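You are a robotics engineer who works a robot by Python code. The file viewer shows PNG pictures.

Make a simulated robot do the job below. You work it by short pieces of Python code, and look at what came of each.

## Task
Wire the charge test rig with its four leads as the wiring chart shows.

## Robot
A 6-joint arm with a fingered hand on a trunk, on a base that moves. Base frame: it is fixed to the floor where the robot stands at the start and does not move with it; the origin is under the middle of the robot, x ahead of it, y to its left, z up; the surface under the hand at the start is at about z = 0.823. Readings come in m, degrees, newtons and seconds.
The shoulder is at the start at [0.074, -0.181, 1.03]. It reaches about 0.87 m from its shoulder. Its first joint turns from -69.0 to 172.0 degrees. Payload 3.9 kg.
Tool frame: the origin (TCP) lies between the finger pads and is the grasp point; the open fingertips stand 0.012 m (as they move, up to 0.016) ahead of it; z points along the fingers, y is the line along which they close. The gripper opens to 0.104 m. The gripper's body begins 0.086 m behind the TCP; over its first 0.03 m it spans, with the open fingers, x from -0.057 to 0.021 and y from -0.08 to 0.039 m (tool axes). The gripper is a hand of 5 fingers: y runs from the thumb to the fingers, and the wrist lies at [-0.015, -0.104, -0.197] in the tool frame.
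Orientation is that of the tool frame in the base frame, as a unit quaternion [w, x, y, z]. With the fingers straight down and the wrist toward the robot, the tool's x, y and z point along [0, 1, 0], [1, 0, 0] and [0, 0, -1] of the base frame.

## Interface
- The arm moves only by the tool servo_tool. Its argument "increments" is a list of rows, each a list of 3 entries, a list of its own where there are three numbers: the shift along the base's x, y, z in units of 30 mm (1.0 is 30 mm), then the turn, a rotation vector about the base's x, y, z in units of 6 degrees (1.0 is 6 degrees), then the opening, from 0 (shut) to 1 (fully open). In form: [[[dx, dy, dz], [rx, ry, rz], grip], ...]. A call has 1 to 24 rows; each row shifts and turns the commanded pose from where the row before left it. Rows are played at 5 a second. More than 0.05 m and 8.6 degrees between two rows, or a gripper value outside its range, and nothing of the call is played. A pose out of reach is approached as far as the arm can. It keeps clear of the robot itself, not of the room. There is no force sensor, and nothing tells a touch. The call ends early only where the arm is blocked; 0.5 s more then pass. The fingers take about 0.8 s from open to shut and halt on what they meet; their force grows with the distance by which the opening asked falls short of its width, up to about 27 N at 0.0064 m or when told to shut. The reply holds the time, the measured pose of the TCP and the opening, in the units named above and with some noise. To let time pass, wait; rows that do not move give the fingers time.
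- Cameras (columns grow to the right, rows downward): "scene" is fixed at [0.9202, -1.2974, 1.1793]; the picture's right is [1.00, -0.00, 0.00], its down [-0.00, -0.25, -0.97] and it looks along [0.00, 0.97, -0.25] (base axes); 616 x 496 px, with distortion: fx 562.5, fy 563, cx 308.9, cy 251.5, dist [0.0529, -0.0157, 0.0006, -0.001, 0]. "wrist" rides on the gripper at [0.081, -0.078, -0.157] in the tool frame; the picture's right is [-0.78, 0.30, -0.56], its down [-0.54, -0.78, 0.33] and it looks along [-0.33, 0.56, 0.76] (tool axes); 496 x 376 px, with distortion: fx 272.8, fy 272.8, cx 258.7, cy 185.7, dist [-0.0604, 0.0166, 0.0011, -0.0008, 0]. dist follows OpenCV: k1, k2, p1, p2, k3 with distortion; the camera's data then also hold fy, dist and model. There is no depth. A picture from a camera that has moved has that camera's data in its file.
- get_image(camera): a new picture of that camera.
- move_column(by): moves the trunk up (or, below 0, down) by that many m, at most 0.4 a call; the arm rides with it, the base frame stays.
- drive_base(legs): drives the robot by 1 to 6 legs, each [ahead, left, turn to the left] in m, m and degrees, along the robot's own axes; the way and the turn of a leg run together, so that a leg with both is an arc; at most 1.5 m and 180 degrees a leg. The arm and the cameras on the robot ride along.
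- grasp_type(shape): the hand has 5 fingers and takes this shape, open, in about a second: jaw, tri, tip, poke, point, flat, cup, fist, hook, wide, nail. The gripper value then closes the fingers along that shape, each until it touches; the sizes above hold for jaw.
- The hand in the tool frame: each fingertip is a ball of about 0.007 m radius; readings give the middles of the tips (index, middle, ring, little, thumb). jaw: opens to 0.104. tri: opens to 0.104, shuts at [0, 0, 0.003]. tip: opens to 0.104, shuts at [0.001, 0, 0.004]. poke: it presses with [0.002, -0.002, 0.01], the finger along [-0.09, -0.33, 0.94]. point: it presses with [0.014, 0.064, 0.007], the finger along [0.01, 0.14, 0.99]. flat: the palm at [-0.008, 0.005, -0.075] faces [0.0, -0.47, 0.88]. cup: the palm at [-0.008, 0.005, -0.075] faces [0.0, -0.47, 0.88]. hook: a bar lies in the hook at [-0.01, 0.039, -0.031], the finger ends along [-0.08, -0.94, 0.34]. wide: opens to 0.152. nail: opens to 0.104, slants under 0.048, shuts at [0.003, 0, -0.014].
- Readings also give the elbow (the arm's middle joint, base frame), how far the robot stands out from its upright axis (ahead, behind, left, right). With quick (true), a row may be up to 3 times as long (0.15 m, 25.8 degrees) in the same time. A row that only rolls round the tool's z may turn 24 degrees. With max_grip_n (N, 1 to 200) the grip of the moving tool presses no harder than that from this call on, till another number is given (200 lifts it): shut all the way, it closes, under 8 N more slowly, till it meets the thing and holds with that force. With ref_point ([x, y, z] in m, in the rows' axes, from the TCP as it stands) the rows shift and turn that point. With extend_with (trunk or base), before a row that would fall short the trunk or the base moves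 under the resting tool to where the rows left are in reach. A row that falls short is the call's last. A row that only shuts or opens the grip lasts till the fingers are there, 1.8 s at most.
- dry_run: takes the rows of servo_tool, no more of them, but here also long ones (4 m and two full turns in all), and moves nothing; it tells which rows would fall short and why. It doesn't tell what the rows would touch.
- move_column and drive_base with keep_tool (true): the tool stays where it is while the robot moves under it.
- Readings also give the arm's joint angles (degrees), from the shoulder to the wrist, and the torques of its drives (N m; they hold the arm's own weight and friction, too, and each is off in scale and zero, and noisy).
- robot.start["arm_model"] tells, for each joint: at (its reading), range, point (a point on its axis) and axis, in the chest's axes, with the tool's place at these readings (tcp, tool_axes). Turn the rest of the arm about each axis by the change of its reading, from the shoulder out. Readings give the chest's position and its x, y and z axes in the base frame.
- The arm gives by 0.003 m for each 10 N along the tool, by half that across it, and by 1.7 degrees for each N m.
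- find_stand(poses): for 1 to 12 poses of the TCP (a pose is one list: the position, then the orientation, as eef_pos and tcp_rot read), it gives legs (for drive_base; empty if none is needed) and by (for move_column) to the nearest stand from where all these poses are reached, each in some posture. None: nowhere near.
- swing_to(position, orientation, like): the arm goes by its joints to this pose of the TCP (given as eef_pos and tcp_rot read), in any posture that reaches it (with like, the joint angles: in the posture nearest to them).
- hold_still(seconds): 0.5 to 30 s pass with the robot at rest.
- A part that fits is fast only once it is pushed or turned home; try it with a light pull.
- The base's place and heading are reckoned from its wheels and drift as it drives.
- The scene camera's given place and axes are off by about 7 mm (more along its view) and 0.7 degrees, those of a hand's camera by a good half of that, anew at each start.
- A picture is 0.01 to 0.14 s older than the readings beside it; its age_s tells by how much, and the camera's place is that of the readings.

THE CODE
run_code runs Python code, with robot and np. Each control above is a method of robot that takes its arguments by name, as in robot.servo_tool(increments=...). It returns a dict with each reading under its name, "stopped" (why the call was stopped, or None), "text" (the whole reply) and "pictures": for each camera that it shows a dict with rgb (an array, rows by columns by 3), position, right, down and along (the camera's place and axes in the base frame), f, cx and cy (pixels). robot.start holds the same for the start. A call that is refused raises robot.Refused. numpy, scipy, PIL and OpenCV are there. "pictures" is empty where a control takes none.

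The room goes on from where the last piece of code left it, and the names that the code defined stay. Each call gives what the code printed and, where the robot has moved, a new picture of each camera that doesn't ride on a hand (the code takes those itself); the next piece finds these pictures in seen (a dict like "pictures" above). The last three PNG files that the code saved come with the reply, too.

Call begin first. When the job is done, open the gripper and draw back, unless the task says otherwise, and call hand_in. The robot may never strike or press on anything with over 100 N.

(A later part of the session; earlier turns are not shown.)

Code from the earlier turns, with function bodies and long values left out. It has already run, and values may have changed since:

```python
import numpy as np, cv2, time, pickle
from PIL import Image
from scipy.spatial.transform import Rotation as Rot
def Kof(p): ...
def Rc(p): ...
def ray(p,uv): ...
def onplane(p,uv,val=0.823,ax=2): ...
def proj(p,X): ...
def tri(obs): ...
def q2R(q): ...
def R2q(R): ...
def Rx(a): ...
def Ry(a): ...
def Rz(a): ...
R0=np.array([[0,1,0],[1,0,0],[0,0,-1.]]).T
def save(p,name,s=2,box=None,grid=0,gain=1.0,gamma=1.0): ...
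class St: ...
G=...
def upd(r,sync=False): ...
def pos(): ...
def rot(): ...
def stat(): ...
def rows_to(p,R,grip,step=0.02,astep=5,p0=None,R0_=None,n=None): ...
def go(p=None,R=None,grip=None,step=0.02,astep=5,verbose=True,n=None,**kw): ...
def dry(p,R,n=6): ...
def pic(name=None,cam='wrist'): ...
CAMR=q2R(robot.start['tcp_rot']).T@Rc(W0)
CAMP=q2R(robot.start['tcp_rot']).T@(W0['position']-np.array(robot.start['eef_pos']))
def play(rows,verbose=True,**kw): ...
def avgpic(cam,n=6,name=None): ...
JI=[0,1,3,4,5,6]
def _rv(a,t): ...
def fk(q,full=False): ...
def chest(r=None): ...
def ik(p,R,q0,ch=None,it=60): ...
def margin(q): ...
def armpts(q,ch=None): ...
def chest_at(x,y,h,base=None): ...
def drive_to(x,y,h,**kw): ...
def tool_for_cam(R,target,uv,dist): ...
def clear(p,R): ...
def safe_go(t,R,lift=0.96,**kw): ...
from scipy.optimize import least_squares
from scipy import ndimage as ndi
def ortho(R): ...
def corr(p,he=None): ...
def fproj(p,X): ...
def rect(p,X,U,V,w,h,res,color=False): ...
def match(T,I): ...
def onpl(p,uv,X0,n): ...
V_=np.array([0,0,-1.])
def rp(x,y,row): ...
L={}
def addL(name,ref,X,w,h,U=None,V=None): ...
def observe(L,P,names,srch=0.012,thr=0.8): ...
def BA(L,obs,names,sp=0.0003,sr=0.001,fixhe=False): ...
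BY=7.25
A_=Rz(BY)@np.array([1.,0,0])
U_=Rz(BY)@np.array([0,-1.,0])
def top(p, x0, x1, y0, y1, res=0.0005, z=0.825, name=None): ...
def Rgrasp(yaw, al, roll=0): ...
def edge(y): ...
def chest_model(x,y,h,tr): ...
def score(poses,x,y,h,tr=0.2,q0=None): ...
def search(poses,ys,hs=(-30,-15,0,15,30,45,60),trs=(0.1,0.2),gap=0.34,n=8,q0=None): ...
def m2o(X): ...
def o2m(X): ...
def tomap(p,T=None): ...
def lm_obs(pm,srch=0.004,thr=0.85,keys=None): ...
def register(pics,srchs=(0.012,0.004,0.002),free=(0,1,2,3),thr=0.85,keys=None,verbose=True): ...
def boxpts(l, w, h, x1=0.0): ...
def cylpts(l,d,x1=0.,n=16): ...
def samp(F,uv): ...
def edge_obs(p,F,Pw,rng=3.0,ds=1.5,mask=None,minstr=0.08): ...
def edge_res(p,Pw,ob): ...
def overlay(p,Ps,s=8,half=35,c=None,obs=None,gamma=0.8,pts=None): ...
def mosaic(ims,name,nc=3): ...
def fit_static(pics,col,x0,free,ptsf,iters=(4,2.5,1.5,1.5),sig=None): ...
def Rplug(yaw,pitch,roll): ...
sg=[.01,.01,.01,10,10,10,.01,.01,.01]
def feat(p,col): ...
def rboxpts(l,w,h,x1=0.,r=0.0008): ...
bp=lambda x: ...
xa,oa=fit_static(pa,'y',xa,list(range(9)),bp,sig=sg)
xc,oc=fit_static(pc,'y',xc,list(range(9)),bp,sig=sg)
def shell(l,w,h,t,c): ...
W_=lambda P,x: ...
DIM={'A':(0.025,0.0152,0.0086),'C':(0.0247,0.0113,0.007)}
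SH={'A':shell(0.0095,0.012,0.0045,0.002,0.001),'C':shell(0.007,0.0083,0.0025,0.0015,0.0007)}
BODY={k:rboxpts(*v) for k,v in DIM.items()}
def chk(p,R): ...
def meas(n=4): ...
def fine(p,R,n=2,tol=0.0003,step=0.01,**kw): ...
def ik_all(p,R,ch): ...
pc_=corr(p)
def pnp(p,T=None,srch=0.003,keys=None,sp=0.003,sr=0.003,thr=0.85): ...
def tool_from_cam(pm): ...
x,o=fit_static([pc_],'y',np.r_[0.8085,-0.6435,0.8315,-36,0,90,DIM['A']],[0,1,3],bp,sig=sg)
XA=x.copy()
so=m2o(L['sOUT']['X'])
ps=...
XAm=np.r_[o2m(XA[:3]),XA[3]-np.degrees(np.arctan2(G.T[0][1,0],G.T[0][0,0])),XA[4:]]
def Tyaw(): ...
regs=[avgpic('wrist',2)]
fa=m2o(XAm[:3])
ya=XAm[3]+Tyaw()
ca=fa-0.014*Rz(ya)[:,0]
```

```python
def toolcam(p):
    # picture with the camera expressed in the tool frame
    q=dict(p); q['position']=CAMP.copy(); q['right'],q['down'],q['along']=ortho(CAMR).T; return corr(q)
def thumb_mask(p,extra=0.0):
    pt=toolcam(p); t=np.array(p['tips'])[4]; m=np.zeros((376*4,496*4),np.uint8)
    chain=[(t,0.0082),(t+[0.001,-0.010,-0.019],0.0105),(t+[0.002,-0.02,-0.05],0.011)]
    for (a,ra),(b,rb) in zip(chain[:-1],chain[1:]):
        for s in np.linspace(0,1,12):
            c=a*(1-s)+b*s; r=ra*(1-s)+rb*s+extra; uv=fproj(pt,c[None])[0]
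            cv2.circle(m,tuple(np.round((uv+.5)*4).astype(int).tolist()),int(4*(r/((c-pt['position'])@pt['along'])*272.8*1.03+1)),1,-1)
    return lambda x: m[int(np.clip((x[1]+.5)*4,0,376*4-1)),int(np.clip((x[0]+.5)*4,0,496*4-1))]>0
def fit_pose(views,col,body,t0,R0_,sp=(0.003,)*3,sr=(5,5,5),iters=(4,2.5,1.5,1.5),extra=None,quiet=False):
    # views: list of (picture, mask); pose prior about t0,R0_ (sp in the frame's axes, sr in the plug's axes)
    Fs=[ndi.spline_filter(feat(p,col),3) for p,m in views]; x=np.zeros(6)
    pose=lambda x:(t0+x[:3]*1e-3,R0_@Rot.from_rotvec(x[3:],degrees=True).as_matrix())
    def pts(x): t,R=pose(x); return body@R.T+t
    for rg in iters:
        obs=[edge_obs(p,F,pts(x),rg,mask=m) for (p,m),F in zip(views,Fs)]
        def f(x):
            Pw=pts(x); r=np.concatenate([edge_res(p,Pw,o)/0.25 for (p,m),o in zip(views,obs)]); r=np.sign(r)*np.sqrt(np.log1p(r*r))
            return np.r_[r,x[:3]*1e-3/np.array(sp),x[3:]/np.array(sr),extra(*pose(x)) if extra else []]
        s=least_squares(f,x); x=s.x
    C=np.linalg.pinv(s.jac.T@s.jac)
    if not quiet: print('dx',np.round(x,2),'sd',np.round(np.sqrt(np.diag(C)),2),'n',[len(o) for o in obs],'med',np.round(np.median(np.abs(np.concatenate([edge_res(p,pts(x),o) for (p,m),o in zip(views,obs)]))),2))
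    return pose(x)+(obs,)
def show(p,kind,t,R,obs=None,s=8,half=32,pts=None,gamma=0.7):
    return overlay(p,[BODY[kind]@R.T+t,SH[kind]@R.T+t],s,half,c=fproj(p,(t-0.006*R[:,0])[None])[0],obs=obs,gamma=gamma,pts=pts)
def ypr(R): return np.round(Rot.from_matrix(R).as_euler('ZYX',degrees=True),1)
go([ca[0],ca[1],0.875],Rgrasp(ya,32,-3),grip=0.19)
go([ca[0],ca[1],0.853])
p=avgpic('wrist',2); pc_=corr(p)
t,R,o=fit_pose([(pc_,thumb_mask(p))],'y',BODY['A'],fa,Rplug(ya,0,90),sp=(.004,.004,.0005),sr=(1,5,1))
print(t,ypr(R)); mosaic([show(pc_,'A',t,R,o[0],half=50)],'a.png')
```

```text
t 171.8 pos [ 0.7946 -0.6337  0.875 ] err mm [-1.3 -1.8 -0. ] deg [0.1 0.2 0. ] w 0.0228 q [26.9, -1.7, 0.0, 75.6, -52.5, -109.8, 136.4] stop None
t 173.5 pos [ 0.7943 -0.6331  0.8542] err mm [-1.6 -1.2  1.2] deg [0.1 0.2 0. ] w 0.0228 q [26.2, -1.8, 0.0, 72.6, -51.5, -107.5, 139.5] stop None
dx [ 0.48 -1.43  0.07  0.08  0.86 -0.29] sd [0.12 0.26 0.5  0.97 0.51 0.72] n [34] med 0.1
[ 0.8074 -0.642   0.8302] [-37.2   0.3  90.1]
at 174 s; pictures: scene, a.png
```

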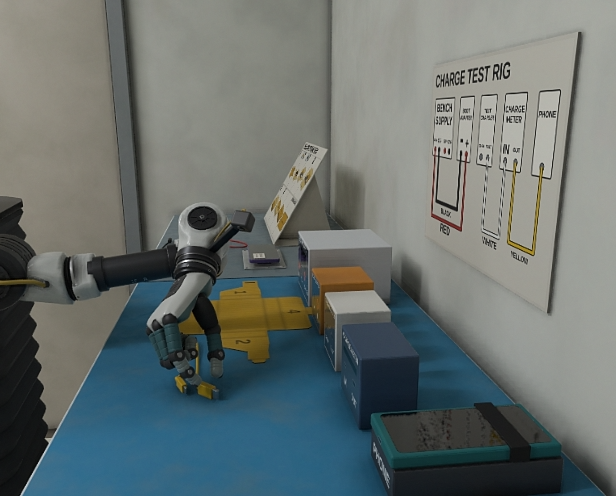

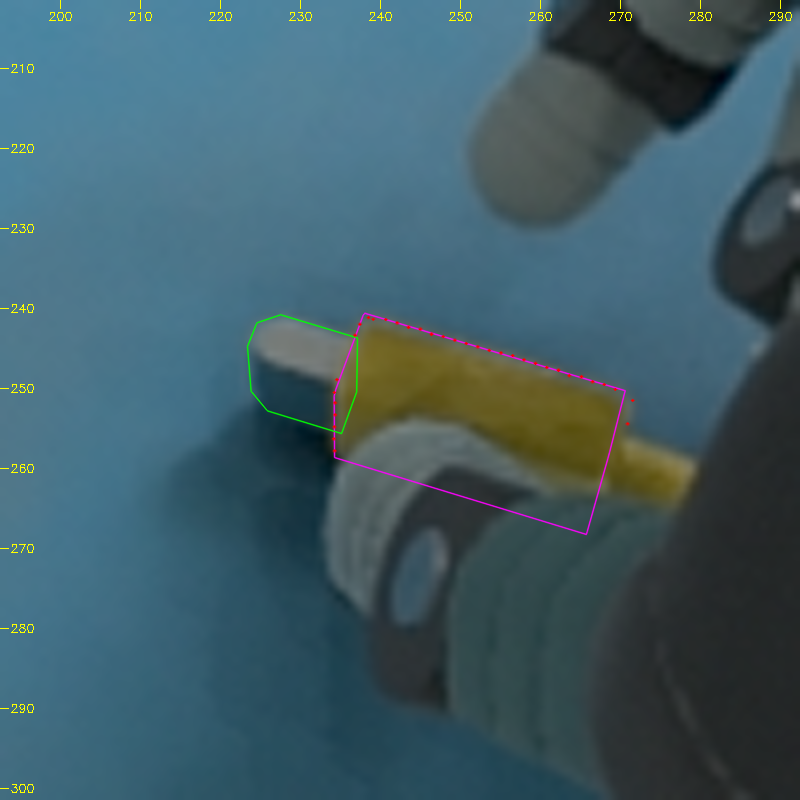

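```python
ax=R[:,0]; tgt=t-0.0156*ax
off=G.cp-pos()
go([tgt[0]+off[0]*.5,tgt[1]+off[1]*.5,0.842],step=0.005)
for z in (0.838,0.8365,0.835,0.8335,0.832):
    go([G.cp[0],G.cp[1],z],verbose=False); m=meas(2); print(z,np.round((m['p']-G.cp)*1e3,1),m['tips'][[0,4]].ravel()*1e3,m['tq'][JI])
p=avgpic('wrist',2); save(p,'a.png',8,(200,190,310,300),gamma=.7);
```

```text
t 174.5 pos [ 0.7955 -0.6329  0.8424] err mm [-0.2 -1.   0.4] deg [0.1 0.2 0. ] w 0.0228 q [25.9, -1.9, 0.0, 70.9, -51.2, -106.3, 141.1] stop None
0.838 [ 0.3 -1.   1. ] [  1.1  17.4   4.2   0.1 -17.6   3. ] [ 9.395  1.33   5.44  -1.675 -0.25  -0.165]
0.8365 [-0.  -1.5  1.7] [  1.1  17.4   4.2   0.1 -17.6   3. ] [ 9.34   1.03   5.35  -1.675 -0.265 -0.16 ]
0.835 [-0.1  0.2  1.8] [  1.1   17.4    4.2   -0.05 -17.6    3.4 ] [ 8.655  1.08   5.08  -1.3   -0.31  -0.21 ]
0.8335 [-0.4 -1.5  2.9] [  1.1  17.4   4.2   0.2 -17.7   3.6] [ 7.6    1.285  4.29  -0.83  -0.36  -0.275]
0.832 [-0.2 -1.3  4.3] [  1.1  17.4   4.2   0.2 -17.7   3.6] [ 6.365  1.455  3.645 -0.25  -0.37  -0.33 ]
at 182 s; pictures: scene, a.png
```

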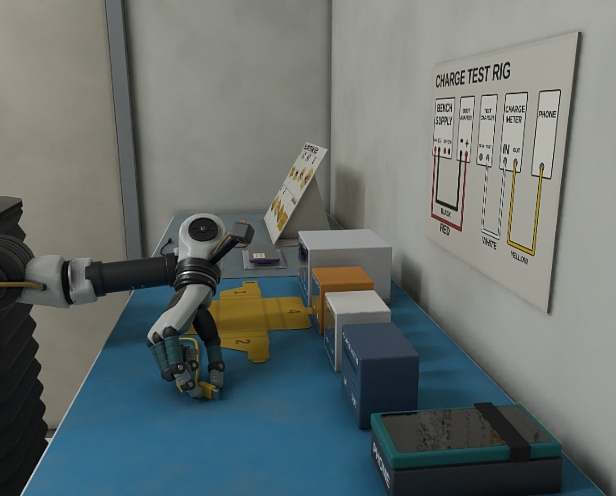

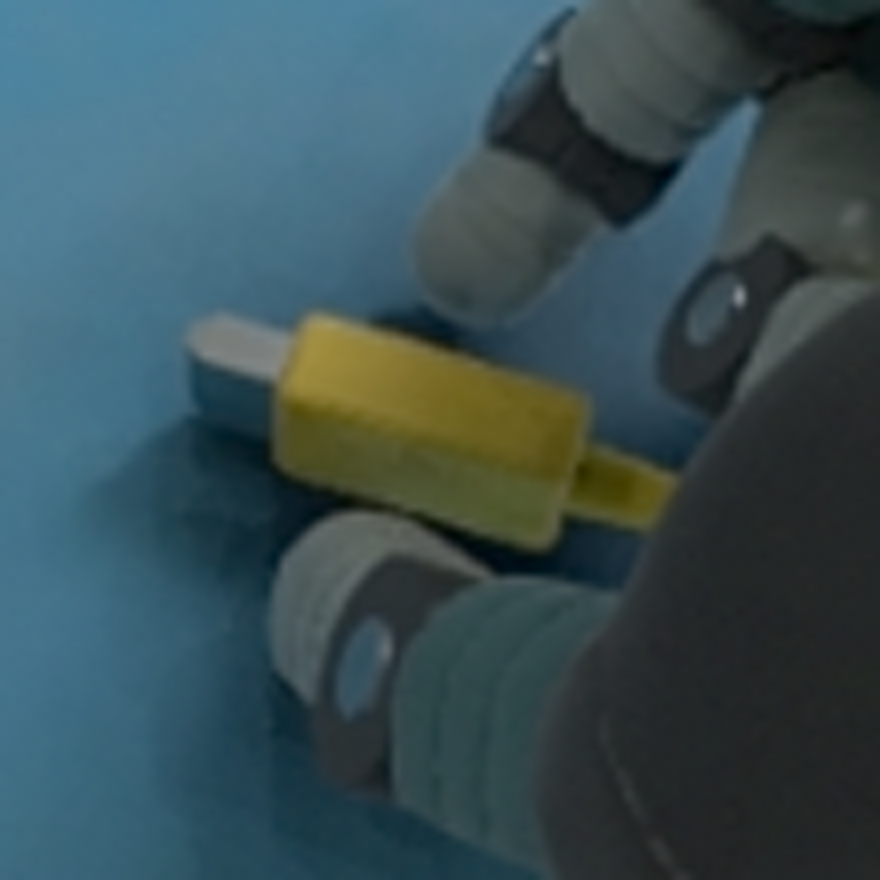

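```python
def force(tq,tq0,q=None):
    q=G.r['joint angles'] if q is None else q
    a,b,pts,axs=fk(q,True); J=np.cross(axs,a-pts); w=1/np.array([.3,.3,.2,.06,.06,.05])
    d=(np.array(tq)-np.array(tq0))[JI]; F=np.linalg.lstsq(J*w[:,None],-d*w,rcond=None)[0]
    return chest()[1]@F
go([G.cp[0],G.cp[1],0.8372]); m=meas(2); print(m['tq'][JI])
p=avgpic('wrist',2); pc_=corr(p)
t,R,o=fit_pose([(pc_,None)],'y',BODY['A'],t,R,sp=(.004,.004,.001),sr=(1,5,1))
Rt=Rc(p)@ortho(CAMR).T; tp=p['position']-Rt@CAMP
ht=Rt.T@(t-tp); hR=Rt.T@R; print('in tool',ht*1e3,hR)
im1=show(pc_,'A',t,R,o[0])
go(grip=0.0,max_grip_n=10); 
def inhand(kind,col,ht,hR,n=2,sp=(0.002,0.002,0.002),sr=(6,6,6),it=(4,2.5,1.5,1.5)):
    p=avgpic('wrist',n); pt=toolcam(p)
    t,R,o=fit_pose([(pt,thumb_mask(p))],col,BODY[kind],ht,hR,sp=sp,sr=sr,iters=it)
    print('in tool',np.round(t*1e3,2),'axis',R[:,0],'tips',np.array(G.r['fingertips'])[[0,4]].ravel()*1e3)
    return t,R,p,show(pt,kind,t,R,o[0])
ht2,hR2,p,im2=inhand('A','y',ht,hR)
go(grip=0.0,max_grip_n=200)
ht3,hR3,p,im3=inhand('A','y',ht2,hR2)
mosaic([im1,im2,im3],'a.png')
```

```text
t 182.8 pos [ 0.795  -0.6333  0.8366] err mm [-0.7 -1.4 -0.6] deg [ 0.3  0.2 -0.1] w 0.0217 q [25.7, -1.9, 0.0, 70.4, -51.0, -105.8, 141.6] stop None
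[ 9.405  1.01   5.375 -1.695 -0.26  -0.16 ]
dx [-0.36  0.13  1.53  0.96 -0.81 -0.33] sd [0.19 0.33 0.78 0.5  0.38 0.56] n [69] med 0.2
in tool [ 8.4243 -2.0008 13.2996] [[ 0.8437  0.5354 -0.0386]
 [ 0.0007  0.0706  0.9975]
 [ 0.5367 -0.8417  0.0592]]
t 185.4 pos [ 0.7952 -0.633   0.837 ] err mm [-0.5 -1.1 -0.2] deg [ 0.3  0.2 -0.1] w 0.0024 q [25.7, -1.9, 0.0, 70.4, -51.0, -105.8, 141.7] stop None
dx [ 1.27 -1.1  -1.8   0.07 -1.91  0.86] sd [0.47 0.47 0.95 1.35 1.27 0.93] n [31] med 0.23
in tool [ 9.69 -3.1  11.5 ] axis [0.8498 0.035  0.5257] tips [  2.1   7.9   4.6   0.2 -10.1   2.7]
t 186.1 pos [ 0.7952 -0.6331  0.8369] err mm [-0.5 -1.2 -0.3] deg [ 0.3  0.2 -0.1] w 0.0007 q [25.7, -1.9, 0.0, 70.4, -51.0, -105.8, 141.7] stop None
dx [-0.47 -0.21 -0.65 -0.65 -0.83 -0.46] sd [0.55 0.55 1.18 1.25 1.49 0.9 ] n [29] med 0.23
in tool [ 9.22 -3.31 10.85] axis [0.8446 0.049  0.533 ] tips [ 1.6  7.9  4.2 -1.5 -8.9  3.2]
at 186 s; pictures: scene, a.png
```

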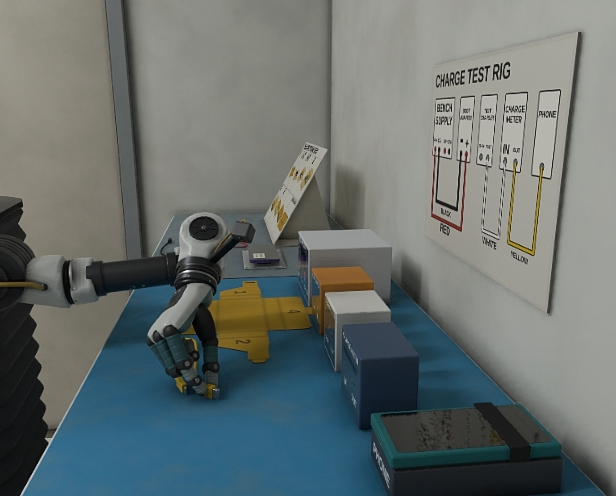

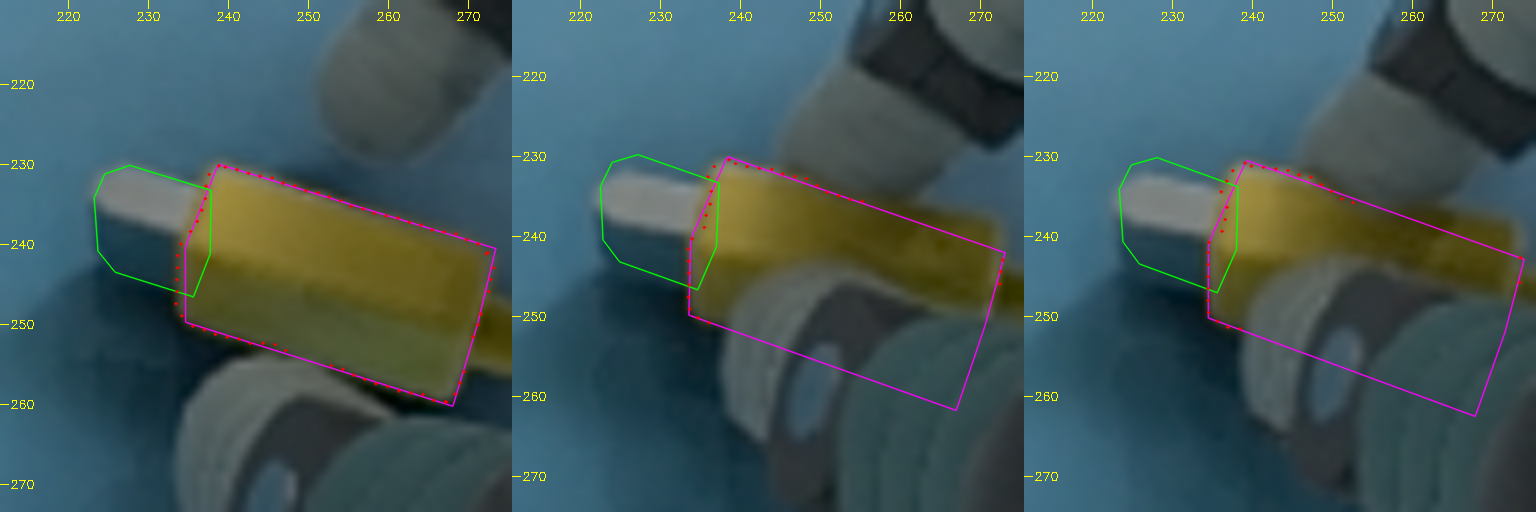

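```python
def feat(p,col):
    im=p['rgb'].astype(np.float32); R,Gn,B=im[...,0],im[...,1],im[...,2]
    if col=='y': return np.maximum(R-B,-15)/60
    if col=='r': return (R-(Gn+B)/2)/100
    if col=='w': return R/150.
    if col=='k': return -(B+Gn)/200.
ht3,hR3,p,im1=inhand('A','y',ht,Rz(-7)@hR)
go(G.cp+[0,0,0.03],step=0.008)
ht4,hR4,p,im2=inhand('A','y',ht3,hR3)
go([0.85,-0.67,0.88],Rgrasp(BY,32,0),step=0.01,astep=4)
ht5,hR5,p,im3=inhand('A','y',ht4,hR4)
mosaic([im1,im2,im3],'a.png')
```

```text
dx [ 1.06 -1.68 -2.07  0.3   0.25  1.03] sd [0.34 0.33 0.71 0.94 0.56 0.91] n [42] med 0.16
in tool [ 9.48 -3.68 11.23] axis [ 0.8467 -0.1063  0.5212] tips [ 1.6  7.9  4.2 -1.5 -8.9  3.2]
t 187.3 pos [ 0.7952 -0.6338  0.8692] err mm [-0.5 -1.9  2. ] deg [ 0.2  0.1 -0.1] w 0.0007 q [26.6, -1.7, 0.0, 74.8, -52.1, -109.0, 137.3] stop None
dx [-0.74  0.64  0.91 -3.25 -1.9  -2.86] sd [0.49 0.44 0.99 0.93 0.52 0.84] n [40] med 0.1
in tool [ 8.75 -3.04 12.14] axis [ 0.8224 -0.0723  0.5641] tips [ 1.6  7.9  4.2 -1.5 -8.9  3.2]
t 190.4 pos [ 0.8502 -0.6725  0.8821] err mm [ 0.2 -2.5  2.1] deg [-0.2 -0.1 -0. ] w 0.0009 q [14.9, 12.9, 0.0, 95.3, -27.4, -82.4, 102.9] stop None
dx [-0.14  0.81  1.15  0.62 -1.3  -0.8 ] sd [0.43 0.38 0.85 1.21 0.57 0.95] n [44] med 0.29
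in tool [ 8.61 -2.24 13.29] axis [ 0.8162 -0.0491  0.5755] tips [ 1.6  7.9  4.2  0.8 -9.7  3.1]
at 190 s; pictures: scene, a.png
```

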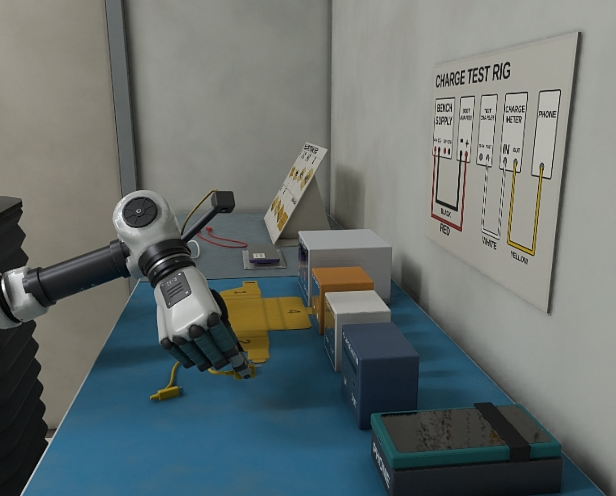

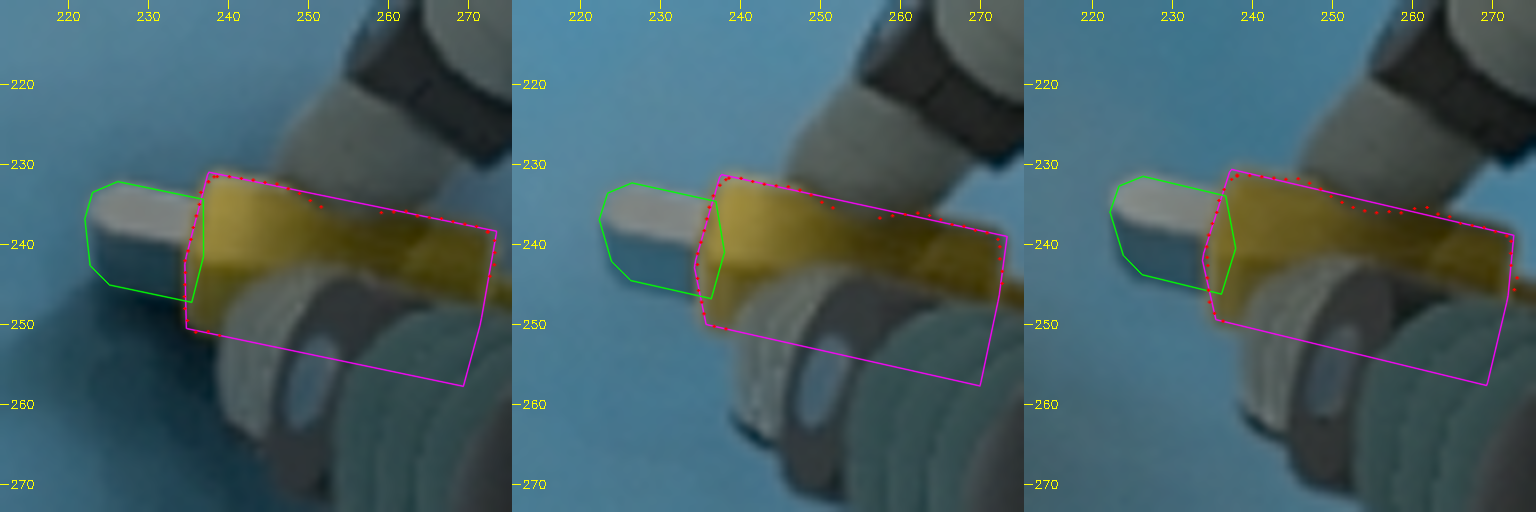

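```python
S0a=G.pics['S0']; Fy=ndi.spline_filter(feat(S0a,'y'),3)
xa_m=xa.copy(); xc_m=xc.copy()
PA=BODY['A']@Rplug(*xa[3:6]).T+xa[:3]; PC=BODY['C']@Rplug(*xc[3:6]).T+xc[:3]
print(fproj(S0a,PA).mean(0),fproj(S0a,PC).mean(0))
pts=[L[k]['X'] for k in L]
im=np.ascontiguousarray(save(S0a,None,4,(150,200,560,496),gamma=.8))
for X in pts+[PA.mean(0),PC.mean(0)]:
    u=(fproj(S0a,X[None])[0]-[150,200]+.5)*4; cv2.circle(im,(int(u[0]),int(u[1])),3,(255,0,0),1)
Image.fromarray(im).save('a.png')
```

```text
[211.6202 366.9354] [182.9002 375.5622]
at 190 s; pictures: a.png
```

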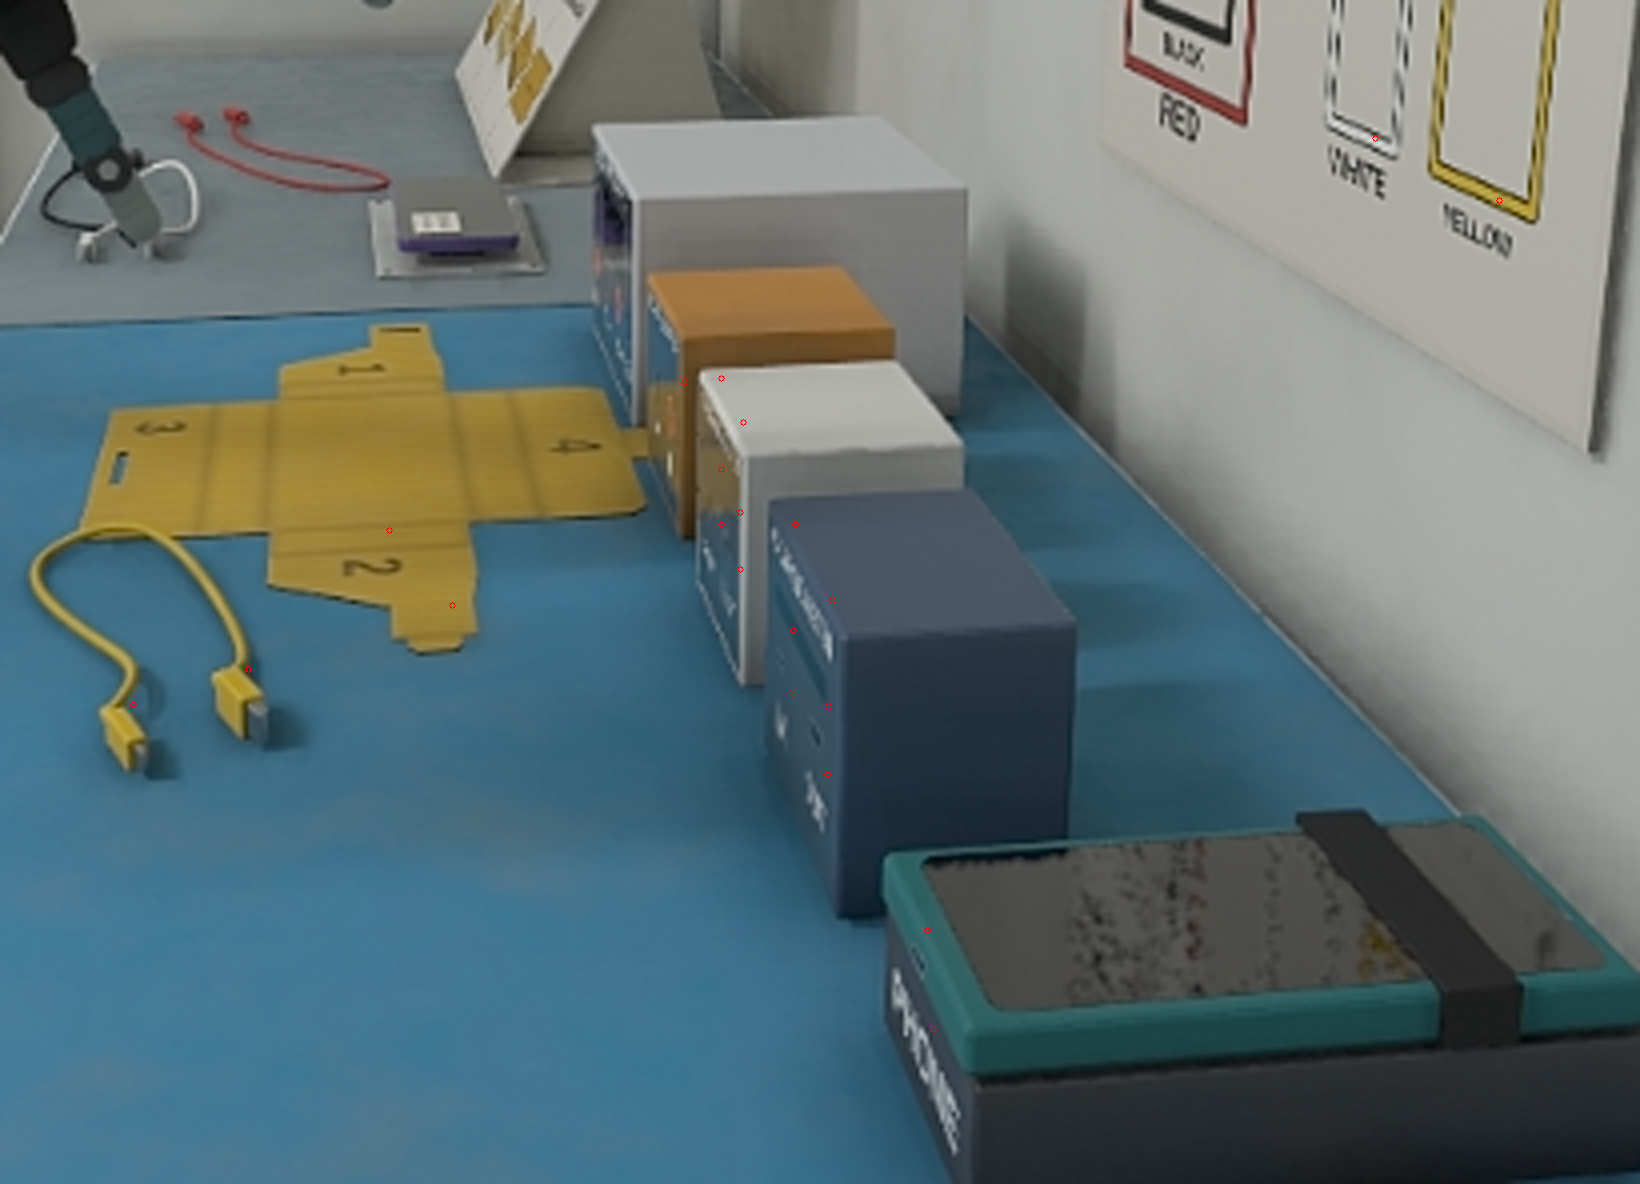

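```python
man={'sPH':(918,961),'sOUT':(816,734),'tIN':(782,733),'tOUT':(815,803),'tPH':(926,1063),'whi':(1357,172),'yel':(1478,231),'bplus':(673,417)}
Xs=np.array([L[k]['X'] for k in man]+[PA.mean(0),PC.mean(0)]); uv=np.array(list(man.values())+[(236,705),(123,738)])/4+[150,200]-0.375
f=lambda x: np.r_[((fproj(corr(S0a,x),Xs)-uv)/0.7).ravel(),x[:3]/0.012,x[3:]/0.015]
s=least_squares(f,np.zeros(6),loss='soft_l1',x_scale=0.001); hs=s.x; print(hs[:3]*1e3,np.degrees(hs[3:]),np.round(s.fun[:-6]*.7,1))
for it in range(3):
    Sc=corr(S0a,hs)
    oa_=edge_obs(Sc,Fy,PA,2); oc_=edge_obs(Sc,Fy,PC,2)
    ob=lm_obs(Sc,0.004,0.6,keys=['tPH','tab','yel','whi','sPH','tOUT','tIN','tMET','tCHA'])
    Xl=np.array([L[o[0]]['X'] for o in ob]); ul=np.array([o[1] for o in ob]); wl=np.array([[1.0 if o[0] in('yel','whi') else 0.3] for o in ob])
    def f(x):
        c=corr(S0a,x); return np.r_[edge_res(c,PA,oa_)/0.8,edge_res(c,PC,oc_)/0.8,((fproj(c,Xl)-ul)/wl).ravel(),((fproj(c,Xs[:2])-uv[:2])/0.4).ravel(),x[:3]/0.012,x[3:]/0.015]
    s=least_squares(f,hs,loss='soft_l1',x_scale=0.001); hs=s.x
print(hs[:3]*1e3,np.degrees(hs[3:])); Sc=corr(S0a,hs)
for o in ob: print(o[0],np.round(fproj(Sc,L[o[0]]['X'][None])[0]-o[1],2),round(o[2],2))
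G.hs=hs
def sockrect(k,w,h): return np.array([L[k]['X']+a*U_*w/2+b*V_*h/2 for a in(-1,1) for b in (-1,1)])
mosaic([overlay(Sc,[PA,PC],8,32,c=(197,378)),overlay(Sc,[sockrect('sOUT',.013,.0055),sockrect('sIN',.0095,.004)],8,32),overlay(Sc,[sockrect('sPH',.0095,.004)],8,32)],'a.png')
```

```text
[-1.7519  0.7171 -4.3946] [0.9266 0.4333 0.1493] [-0.1  0.   0.3  1.  -0.  -1.7  0.3  0.9 -0.5 -0.7 -0.  -0.3  0.4  0.3 -0.5 -0.2  0.3 -0.1 -0.2  0.4]
[-3.7964 -2.213  -7.0357] [0.6961 0.5539 0.0452]
sPH [-0.28 -0.31] 0.64
tPH [0.12 0.39] 0.78
tab [ 0.14 -0.51] 0.71
yel [0.12 0.44] 0.88
whi [-0.76  0.03] 0.79
at 190 s; pictures: a.png
```

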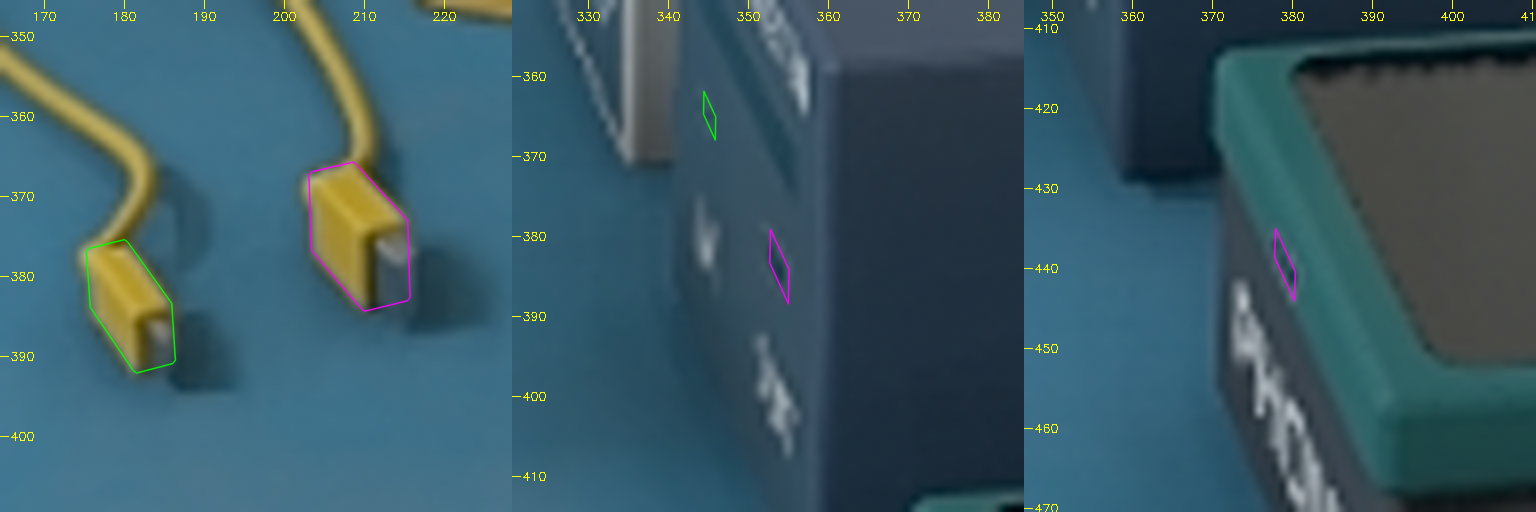

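```python
def scene(n=3):
    p=avgpic('scene',n); q=dict(S0a); q['rgb']=p['rgb']; return corr(q,G.hs)
def relcam(pm,tp,tR):
    # express a map-frame camera in the tool frame
    q=dict(pm); q['position']=tR.T@(pm['position']-tp)
    for k in ('right','down','along'): q[k]=tR.T@pm[k]
    return q
def capsule_mask(pt,chains,extra=0.0):
    H,Wd=pt['rgb'].shape[:2]; m=np.zeros((H*4,Wd*4),np.uint8)
    for chain in chains:
      for (a,ra),(b,rb) in zip(chain[:-1],chain[1:]):
        for s in np.linspace(0,1,12):
            c=a*(1-s)+b*s; r=ra*(1-s)+rb*s+extra; uv=fproj(pt,c[None])[0]
            cv2.circle(m,tuple(np.round((uv+.5)*4).astype(int).tolist()),int(4*(r/((c-pt['position'])@pt['along'])*pt['f']*1.03+0.8)),1,-1)
    return lambda x: m[int(np.clip((x[1]+.5)*4,0,H*4-1)),int(np.clip((x[0]+.5)*4,0,Wd*4-1))]>0
def thumb_chain(tips): t=np.array(tips)[4]; return [(t,0.0082),(t+[0.001,-0.010,-0.019],0.0105),(t+[0.002,-0.02,-0.05],0.011)]
def index_chain(tips): t=np.array(tips)[0]; return [(t,0.007),(t+[0.002,0.009,-0.016],0.0085),(t+[0.004,0.017,-0.036],0.0095),(t+[0.008,0.02,-0.075],0.011)]
def wmask(p):
    pt=toolcam(p); t=np.array(p['tips'])[0]
    return capsule_mask(pt,[thumb_chain(p['tips']),[(t+[0,-0.003,-0.003],0.0045),(t+[0,-0.003,-0.0031],0.0045)]])
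go([0.87,-0.69,0.88],step=0.01)
drive_to(0.278,-0.55,18,keep_tool=True)
p=avgpic('wrist',2); register([p],srchs=(0.008,0.003))
pm,ob,dx=pnp(p); tp,tR=tool_from_cam(pm); print(dx)
s=scene(); st=relcam(s,tp,tR); pt=toolcam(p)
t,R,o=fit_pose([(pt,wmask(p)),(st,capsule_mask(st,[index_chain(p['tips'])]))],'y',BODY['A'],ht5,hR5,sp=(.003,)*3,sr=(5,5,5))
print(t*1e3,R)
mosaic([show(pt,'A',t,R,o[0]),show(st,'A',t,R,o[1])],'a.png')
```

```text
t 191.5 pos [ 0.8705 -0.693   0.8812] err mm [ 0.5 -3.   1.2] deg [-0.2 -0.1 -0. ] w 0.0009 q [17.7, 15.9, 0.0, 90.3, -24.4, -80.1, 103.5] stop None
base [0.278, -0.5161, 11.8] None ['cut short: leg 1']
t 195.7 pos [ 0.8704 -0.6926  0.8812] err mm [0. 0. 0.] deg [0. 0. 0.] w 0.001 q [19.9, -7.4, 0.0, 89.1, -47.5, -81.1, 102.8] stop None
[['sIN', 'sOUT', 'tIN', 'tOUT', 'tCHA', 'tMET', 'sPH', 'tPH']] dx mm [0.5985 2.5408 0.7496] yaw 0.08713279174560014 rms px 0.08662595501706817
[['sIN', 'sOUT', 'tIN', 'tOUT', 'tCHA', 'tMET', 'sPH', 'tPH']] dx mm [-0.0017  0.0063  0.0118] yaw 0.0021643193437832766 rms px 0.08393000664362078
[-0.0005 -0.0005 -0.0002 -0.0012  0.002  -0.0021]
dx [  2.08   1.9   -0.28   6.6  -12.25   1.62] sd [0.12 0.1  0.16 1.05 0.42 0.57] n [30, 28] med 0.16
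[10.6875 -0.337  13.0033] [[ 0.8197  0.5443 -0.178 ]
 [ 0.1643  0.074   0.9836]
 [ 0.5485 -0.8356 -0.0288]]
at 196 s; pictures: scene, a.png
```

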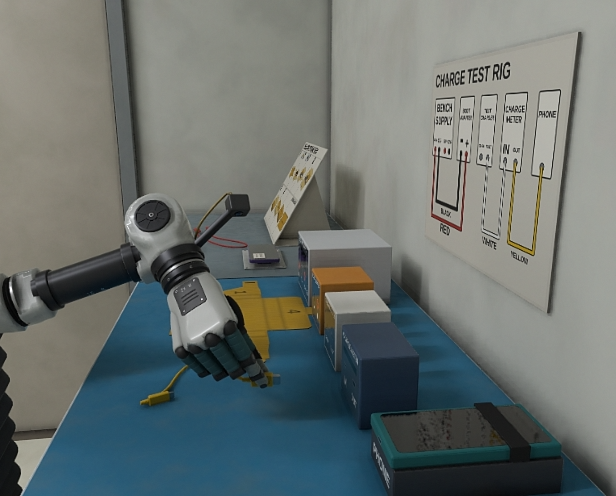

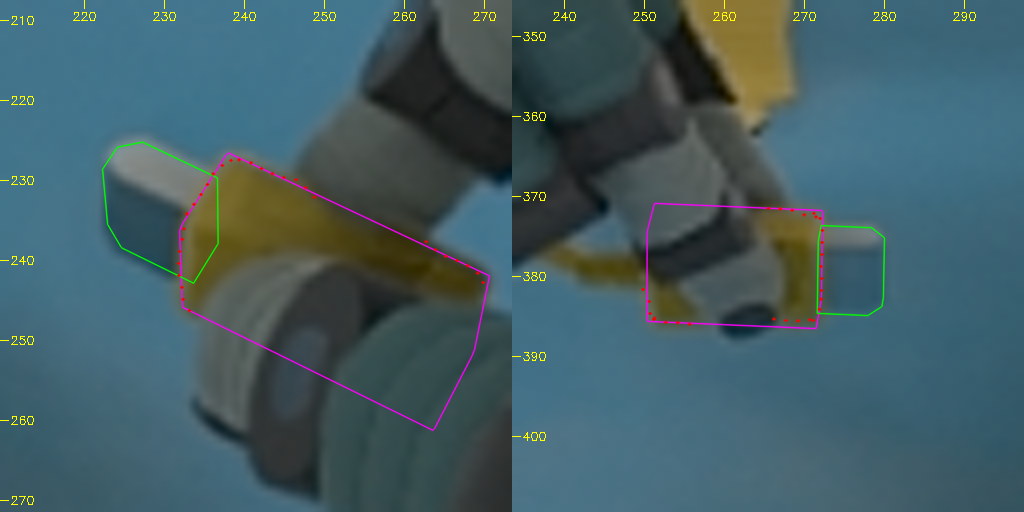

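```python
print(G.r['fingertips'],G.r['grip_width'])
ht,hR=t,R
go([0.88,-0.69,0.895],Rgrasp(BY,32,45),step=0.01,astep=4)
go([0.89,-0.69,0.895],Rgrasp(BY,32,85),step=0.01,astep=4)
print(G.r['fingertips'],G.r['grip_width'])
p=avgpic('wrist',2); pt=toolcam(p)
t,R,o=fit_pose([(pt,wmask(p))],'y',BODY['A'],ht,hR,sp=(.002,.002,.001),sr=(5,5,8),iters=(6,4,2.5,1.5))
print(t*1e3,R)
mosaic([show(pt,'A',t,R,o[0])],'a.png'); save(p,'b.png',3,grid=50);
```

```text
[[0.0016, 0.0079, 0.0042], [-0.0095, -0.0019, -0.0575], [-0.0248, -0.0053, -0.065], [-0.0374, -0.0067, -0.0703], [0.0038, -0.0095, 0.0034]] 0.001
t 198.6 pos [ 0.8806 -0.6904  0.8949] err mm [ 0.6 -0.4 -0.1] deg [ 0.   0.  -0.3] w 0.0004 q [21.4, 15.2, 0.0, 101.2, 16.0, -95.1, 119.6] stop None
t 201.1 pos [ 0.8895 -0.6907  0.8963] err mm [-0.5 -0.7  1.3] deg [ 0.1 -0.2 -0. ] w 0.0005 q [18.4, 34.3, 0.0, 89.4, 71.7, -74.1, 125.2] stop None
[[0.0016, 0.0079, 0.0042], [-0.0095, -0.0019, -0.0575], [-0.0248, -0.0053, -0.065], [-0.0374, -0.0067, -0.0703], [0.0095, -0.0072, 0.0022]] 0.0005
dx [ 2.24  3.26 -0.18  2.56  0.02 -2.47] sd [0.73 0.63 0.95 4.28 2.29 4.45] n [18] med 0.37
[12.9293  2.9213 12.8212] [[ 0.7957  0.5707 -0.2026]
 [ 0.1597  0.1248  0.9793]
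 [ 0.5841 -0.8116  0.0083]]
at 201 s; pictures: scene, a.png, b.png
```

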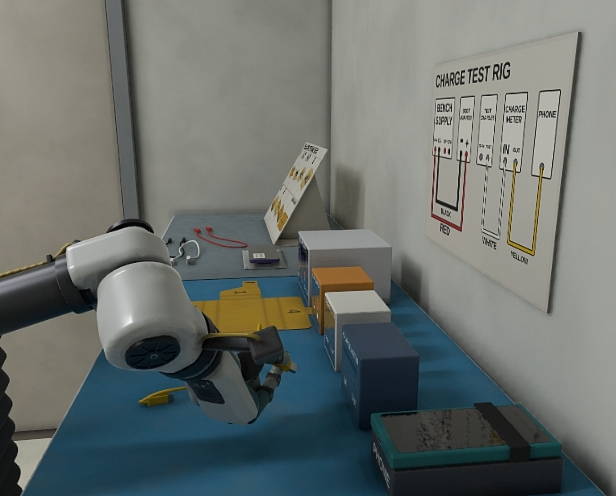

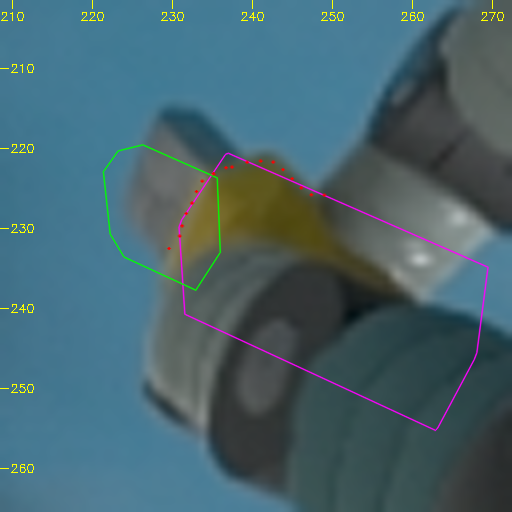

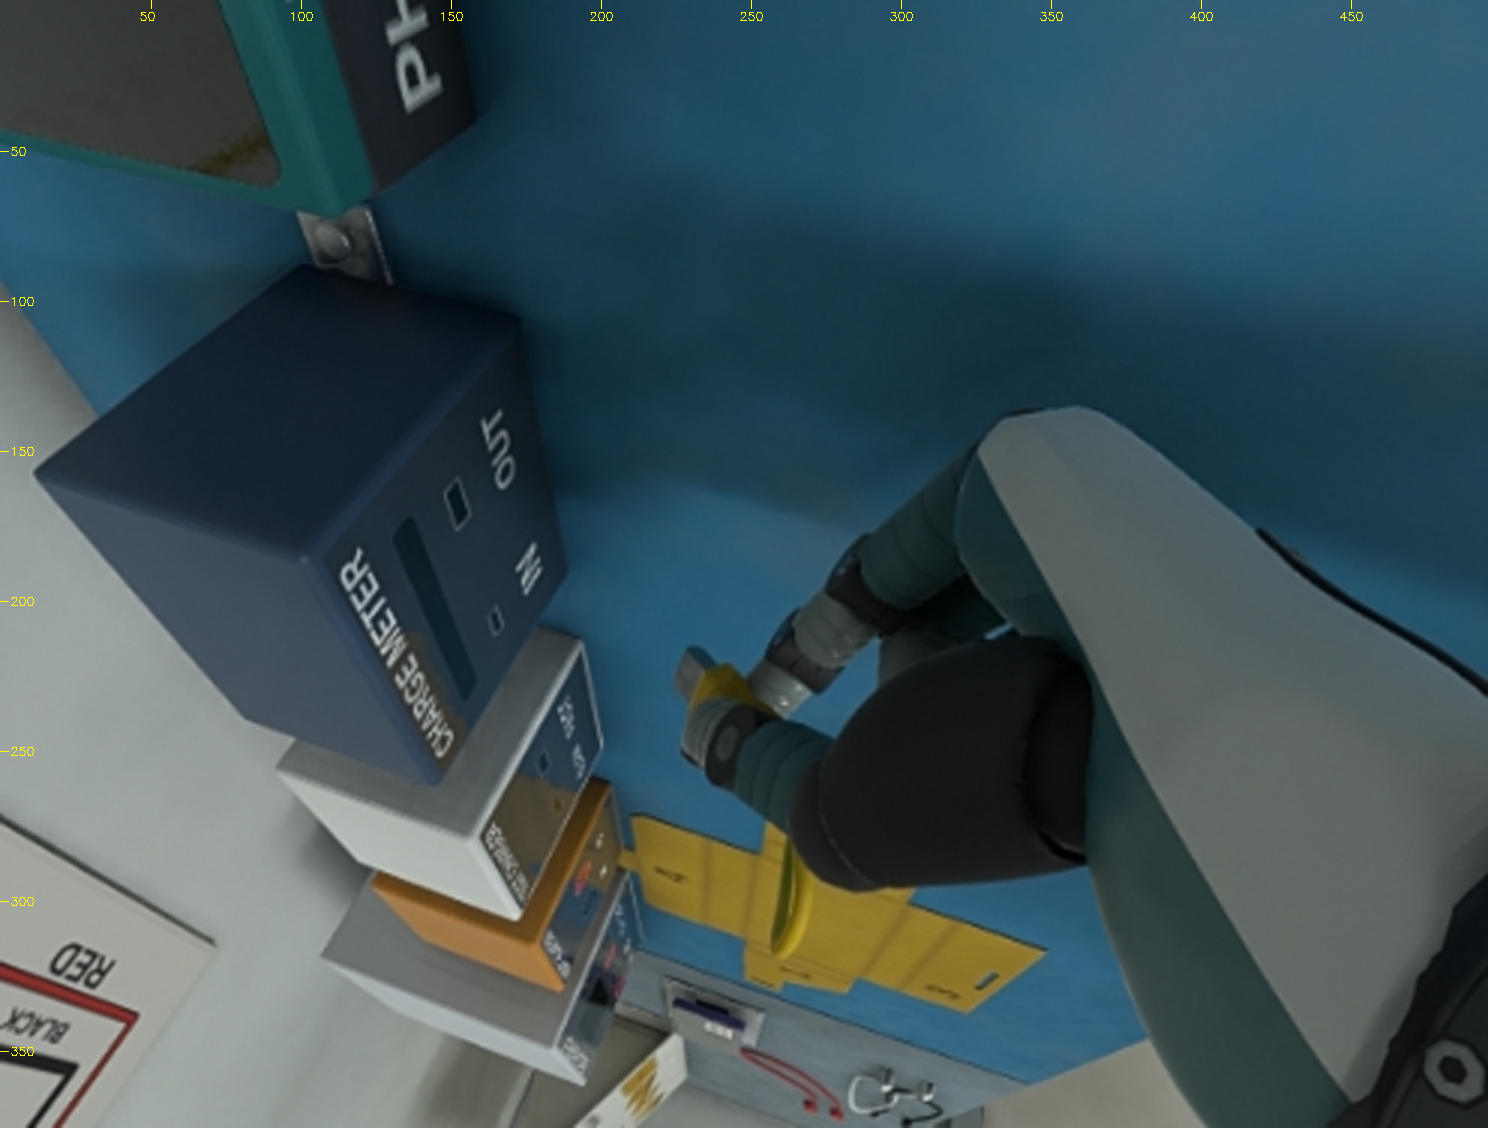

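```python
def tips(): 
    t=np.array(G.r['fingertips'])*1e3; print('idx',t[0],'mid',t[1],'th',t[4],'w',G.r['grip_width'])
go(max_grip_n=8); tips()
go([0.87,-0.68,0.885],Rgrasp(BY+10,32,0),step=0.01,astep=5); tips()
go([0.85,-0.66,0.845],step=0.01); tips()
p=avgpic('wrist',2); save(p,'a.png',6,(190,180,320,310),gamma=.7); save(scene(),'b.png',5,(120,320,300,440));
```

```text
t 202.6 pos [ 0.8895 -0.6904  0.8964] err mm [-0.5 -0.4  1.4] deg [ 0.1 -0.1 -0.1] w 0.0014 q [18.4, 34.3, 0.0, 89.4, 71.7, -74.2, 125.2] stop None
idx [7.9 2.8 4. ] mid [ -9.1  -1.9 -59.9] th [-8.  -6.1  2. ] w 0.0014
t 206.8 pos [ 0.8691 -0.6792  0.8852] err mm [-0.9  0.8  0.2] deg [-0.1  0.2  0.2] w 0.0004 q [17.7, -7.2, 0.0, 94.1, -42.1, -77.1, 92.6] stop None
idx [2.8 4.8 3.9] mid [ -9.1  -1.9 -59.9] th [-9.5 -8.9  2.1] w 0.0004
MSG ["out of reach, approached as far as the arm can: row 4 (row 4: the arm would meet the robot's body; short by 0.006 m and 0.0 degrees)"]
STOPPED/SHORT None
t 208.3 pos [ 0.8569 -0.6664  0.8578] err mm [ 6.9 -6.4 12.8] deg [0.1 0.1 0.4] w 0.0003 q [14.4, -9.5, 0.0, 92.7, -45.1, -73.2, 95.6] stop None
idx [2.8 4.8 3.9] mid [ -9.1  -1.9 -59.9] th [-9.5 -8.9  2.1] w 0.0003
at 208 s; pictures: scene, a.png, b.png
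```

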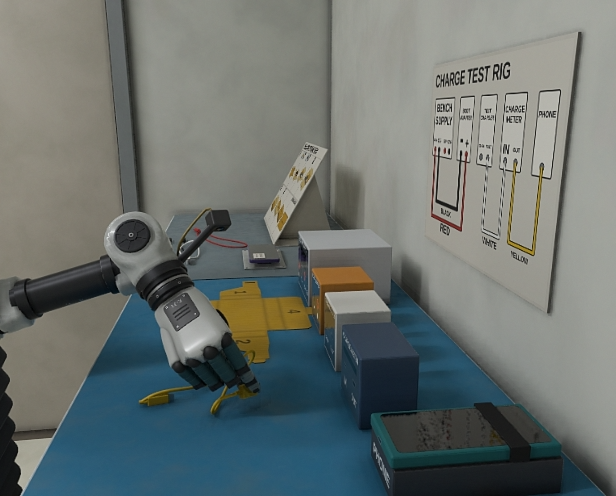

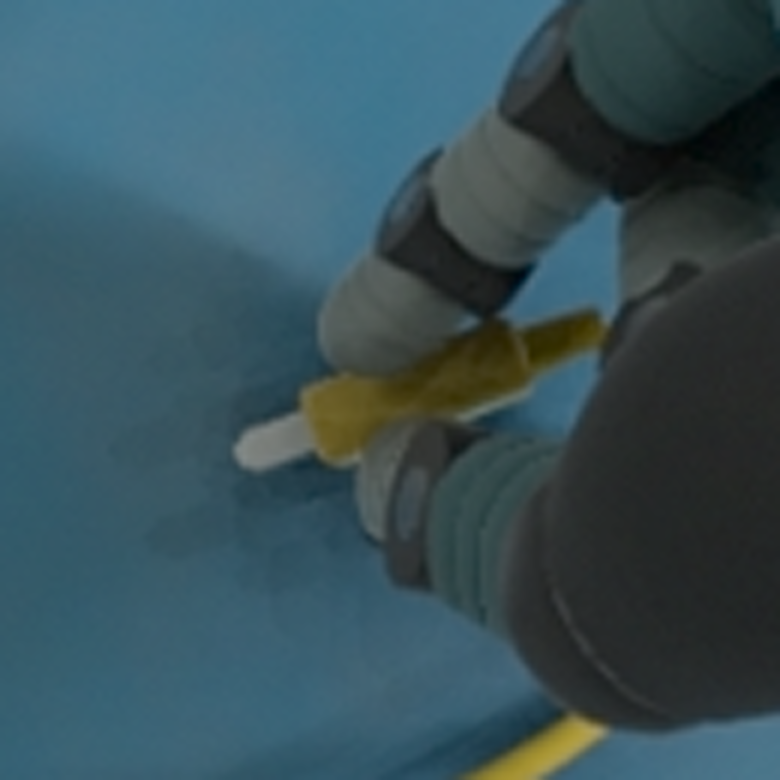

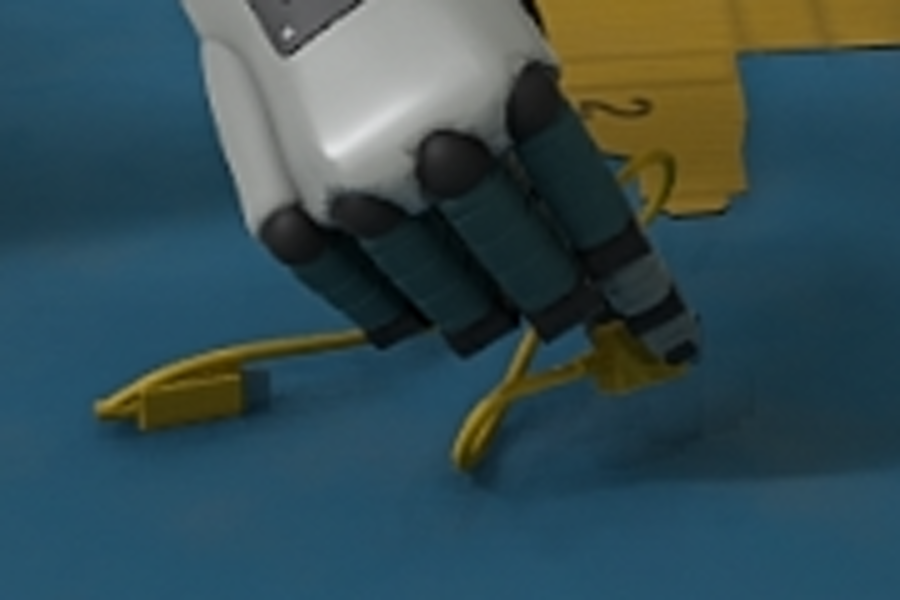

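```python
go([0.875,-0.69,0.855],Rgrasp(BY+25,28,0),step=0.01)
go([0.875,-0.69,0.841],step=0.005)
go(grip=0.12); go(grip=0.25)
go([0.86,-0.69,0.90],step=0.01)
go([0.82,-0.70,0.93],Rgrasp(75,0))
p=avgpic('wrist',2); pc_=corr(p); top(pc_,0.66,0.98,-0.80,-0.40,res=0.0004,z=0.828,name='a.png'); save(scene(),'b.png',5,(120,320,320,440));
```

```text
t 209.5 pos [ 0.8745 -0.6902  0.8562] err mm [-0.5 -0.2  1.2] deg [-0.  -0.1 -0.3] w 0.0003 q [15.4, -0.9, 0.0, 94.8, -28.5, -72.0, 79.5] stop None
t 210.5 pos [ 0.8747 -0.6898  0.8428] err mm [-0.3  0.2  1.8] deg [-0.1 -0.3 -0.5] w 0.0003 q [14.7, -0.9, 0.0, 92.9, -29.0, -69.6, 80.9] stop None
t 211.9 pos [ 0.8755 -0.6903  0.8412] err mm [ 0.5 -0.3  0.2] deg [-0.1  0.1 -0.4] w 0.0123 q [14.7, -0.9, 0.0, 92.7, -29.0, -69.6, 81.0] stop None
t 212.7 pos [ 0.8756 -0.6904  0.8413] err mm [ 0.6 -0.4  0.3] deg [ 0.  -0.2 -0.4] w 0.024 q [14.7, -0.9, 0.0, 92.7, -29.0, -69.6, 81.0] stop None
t 214.4 pos [ 0.8592 -0.6889  0.9021] err mm [-0.8  1.1  2.1] deg [ 0.  -0.2 -0.4] w 0.0245 q [16.1, -1.8, 0.0, 103.2, -28.3, -79.9, 75.0] stop None
t 217.0 pos [ 0.8186 -0.6991  0.9291] err mm [-1.4  0.9 -0.9] deg [-0.1 -0.2 -0.1] w 0.0245 q [20.3, 3.6, 0.0, 111.8, -12.8, -96.1, 21.7] stop None
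at 217 s; pictures: scene, a.png, b.png
```

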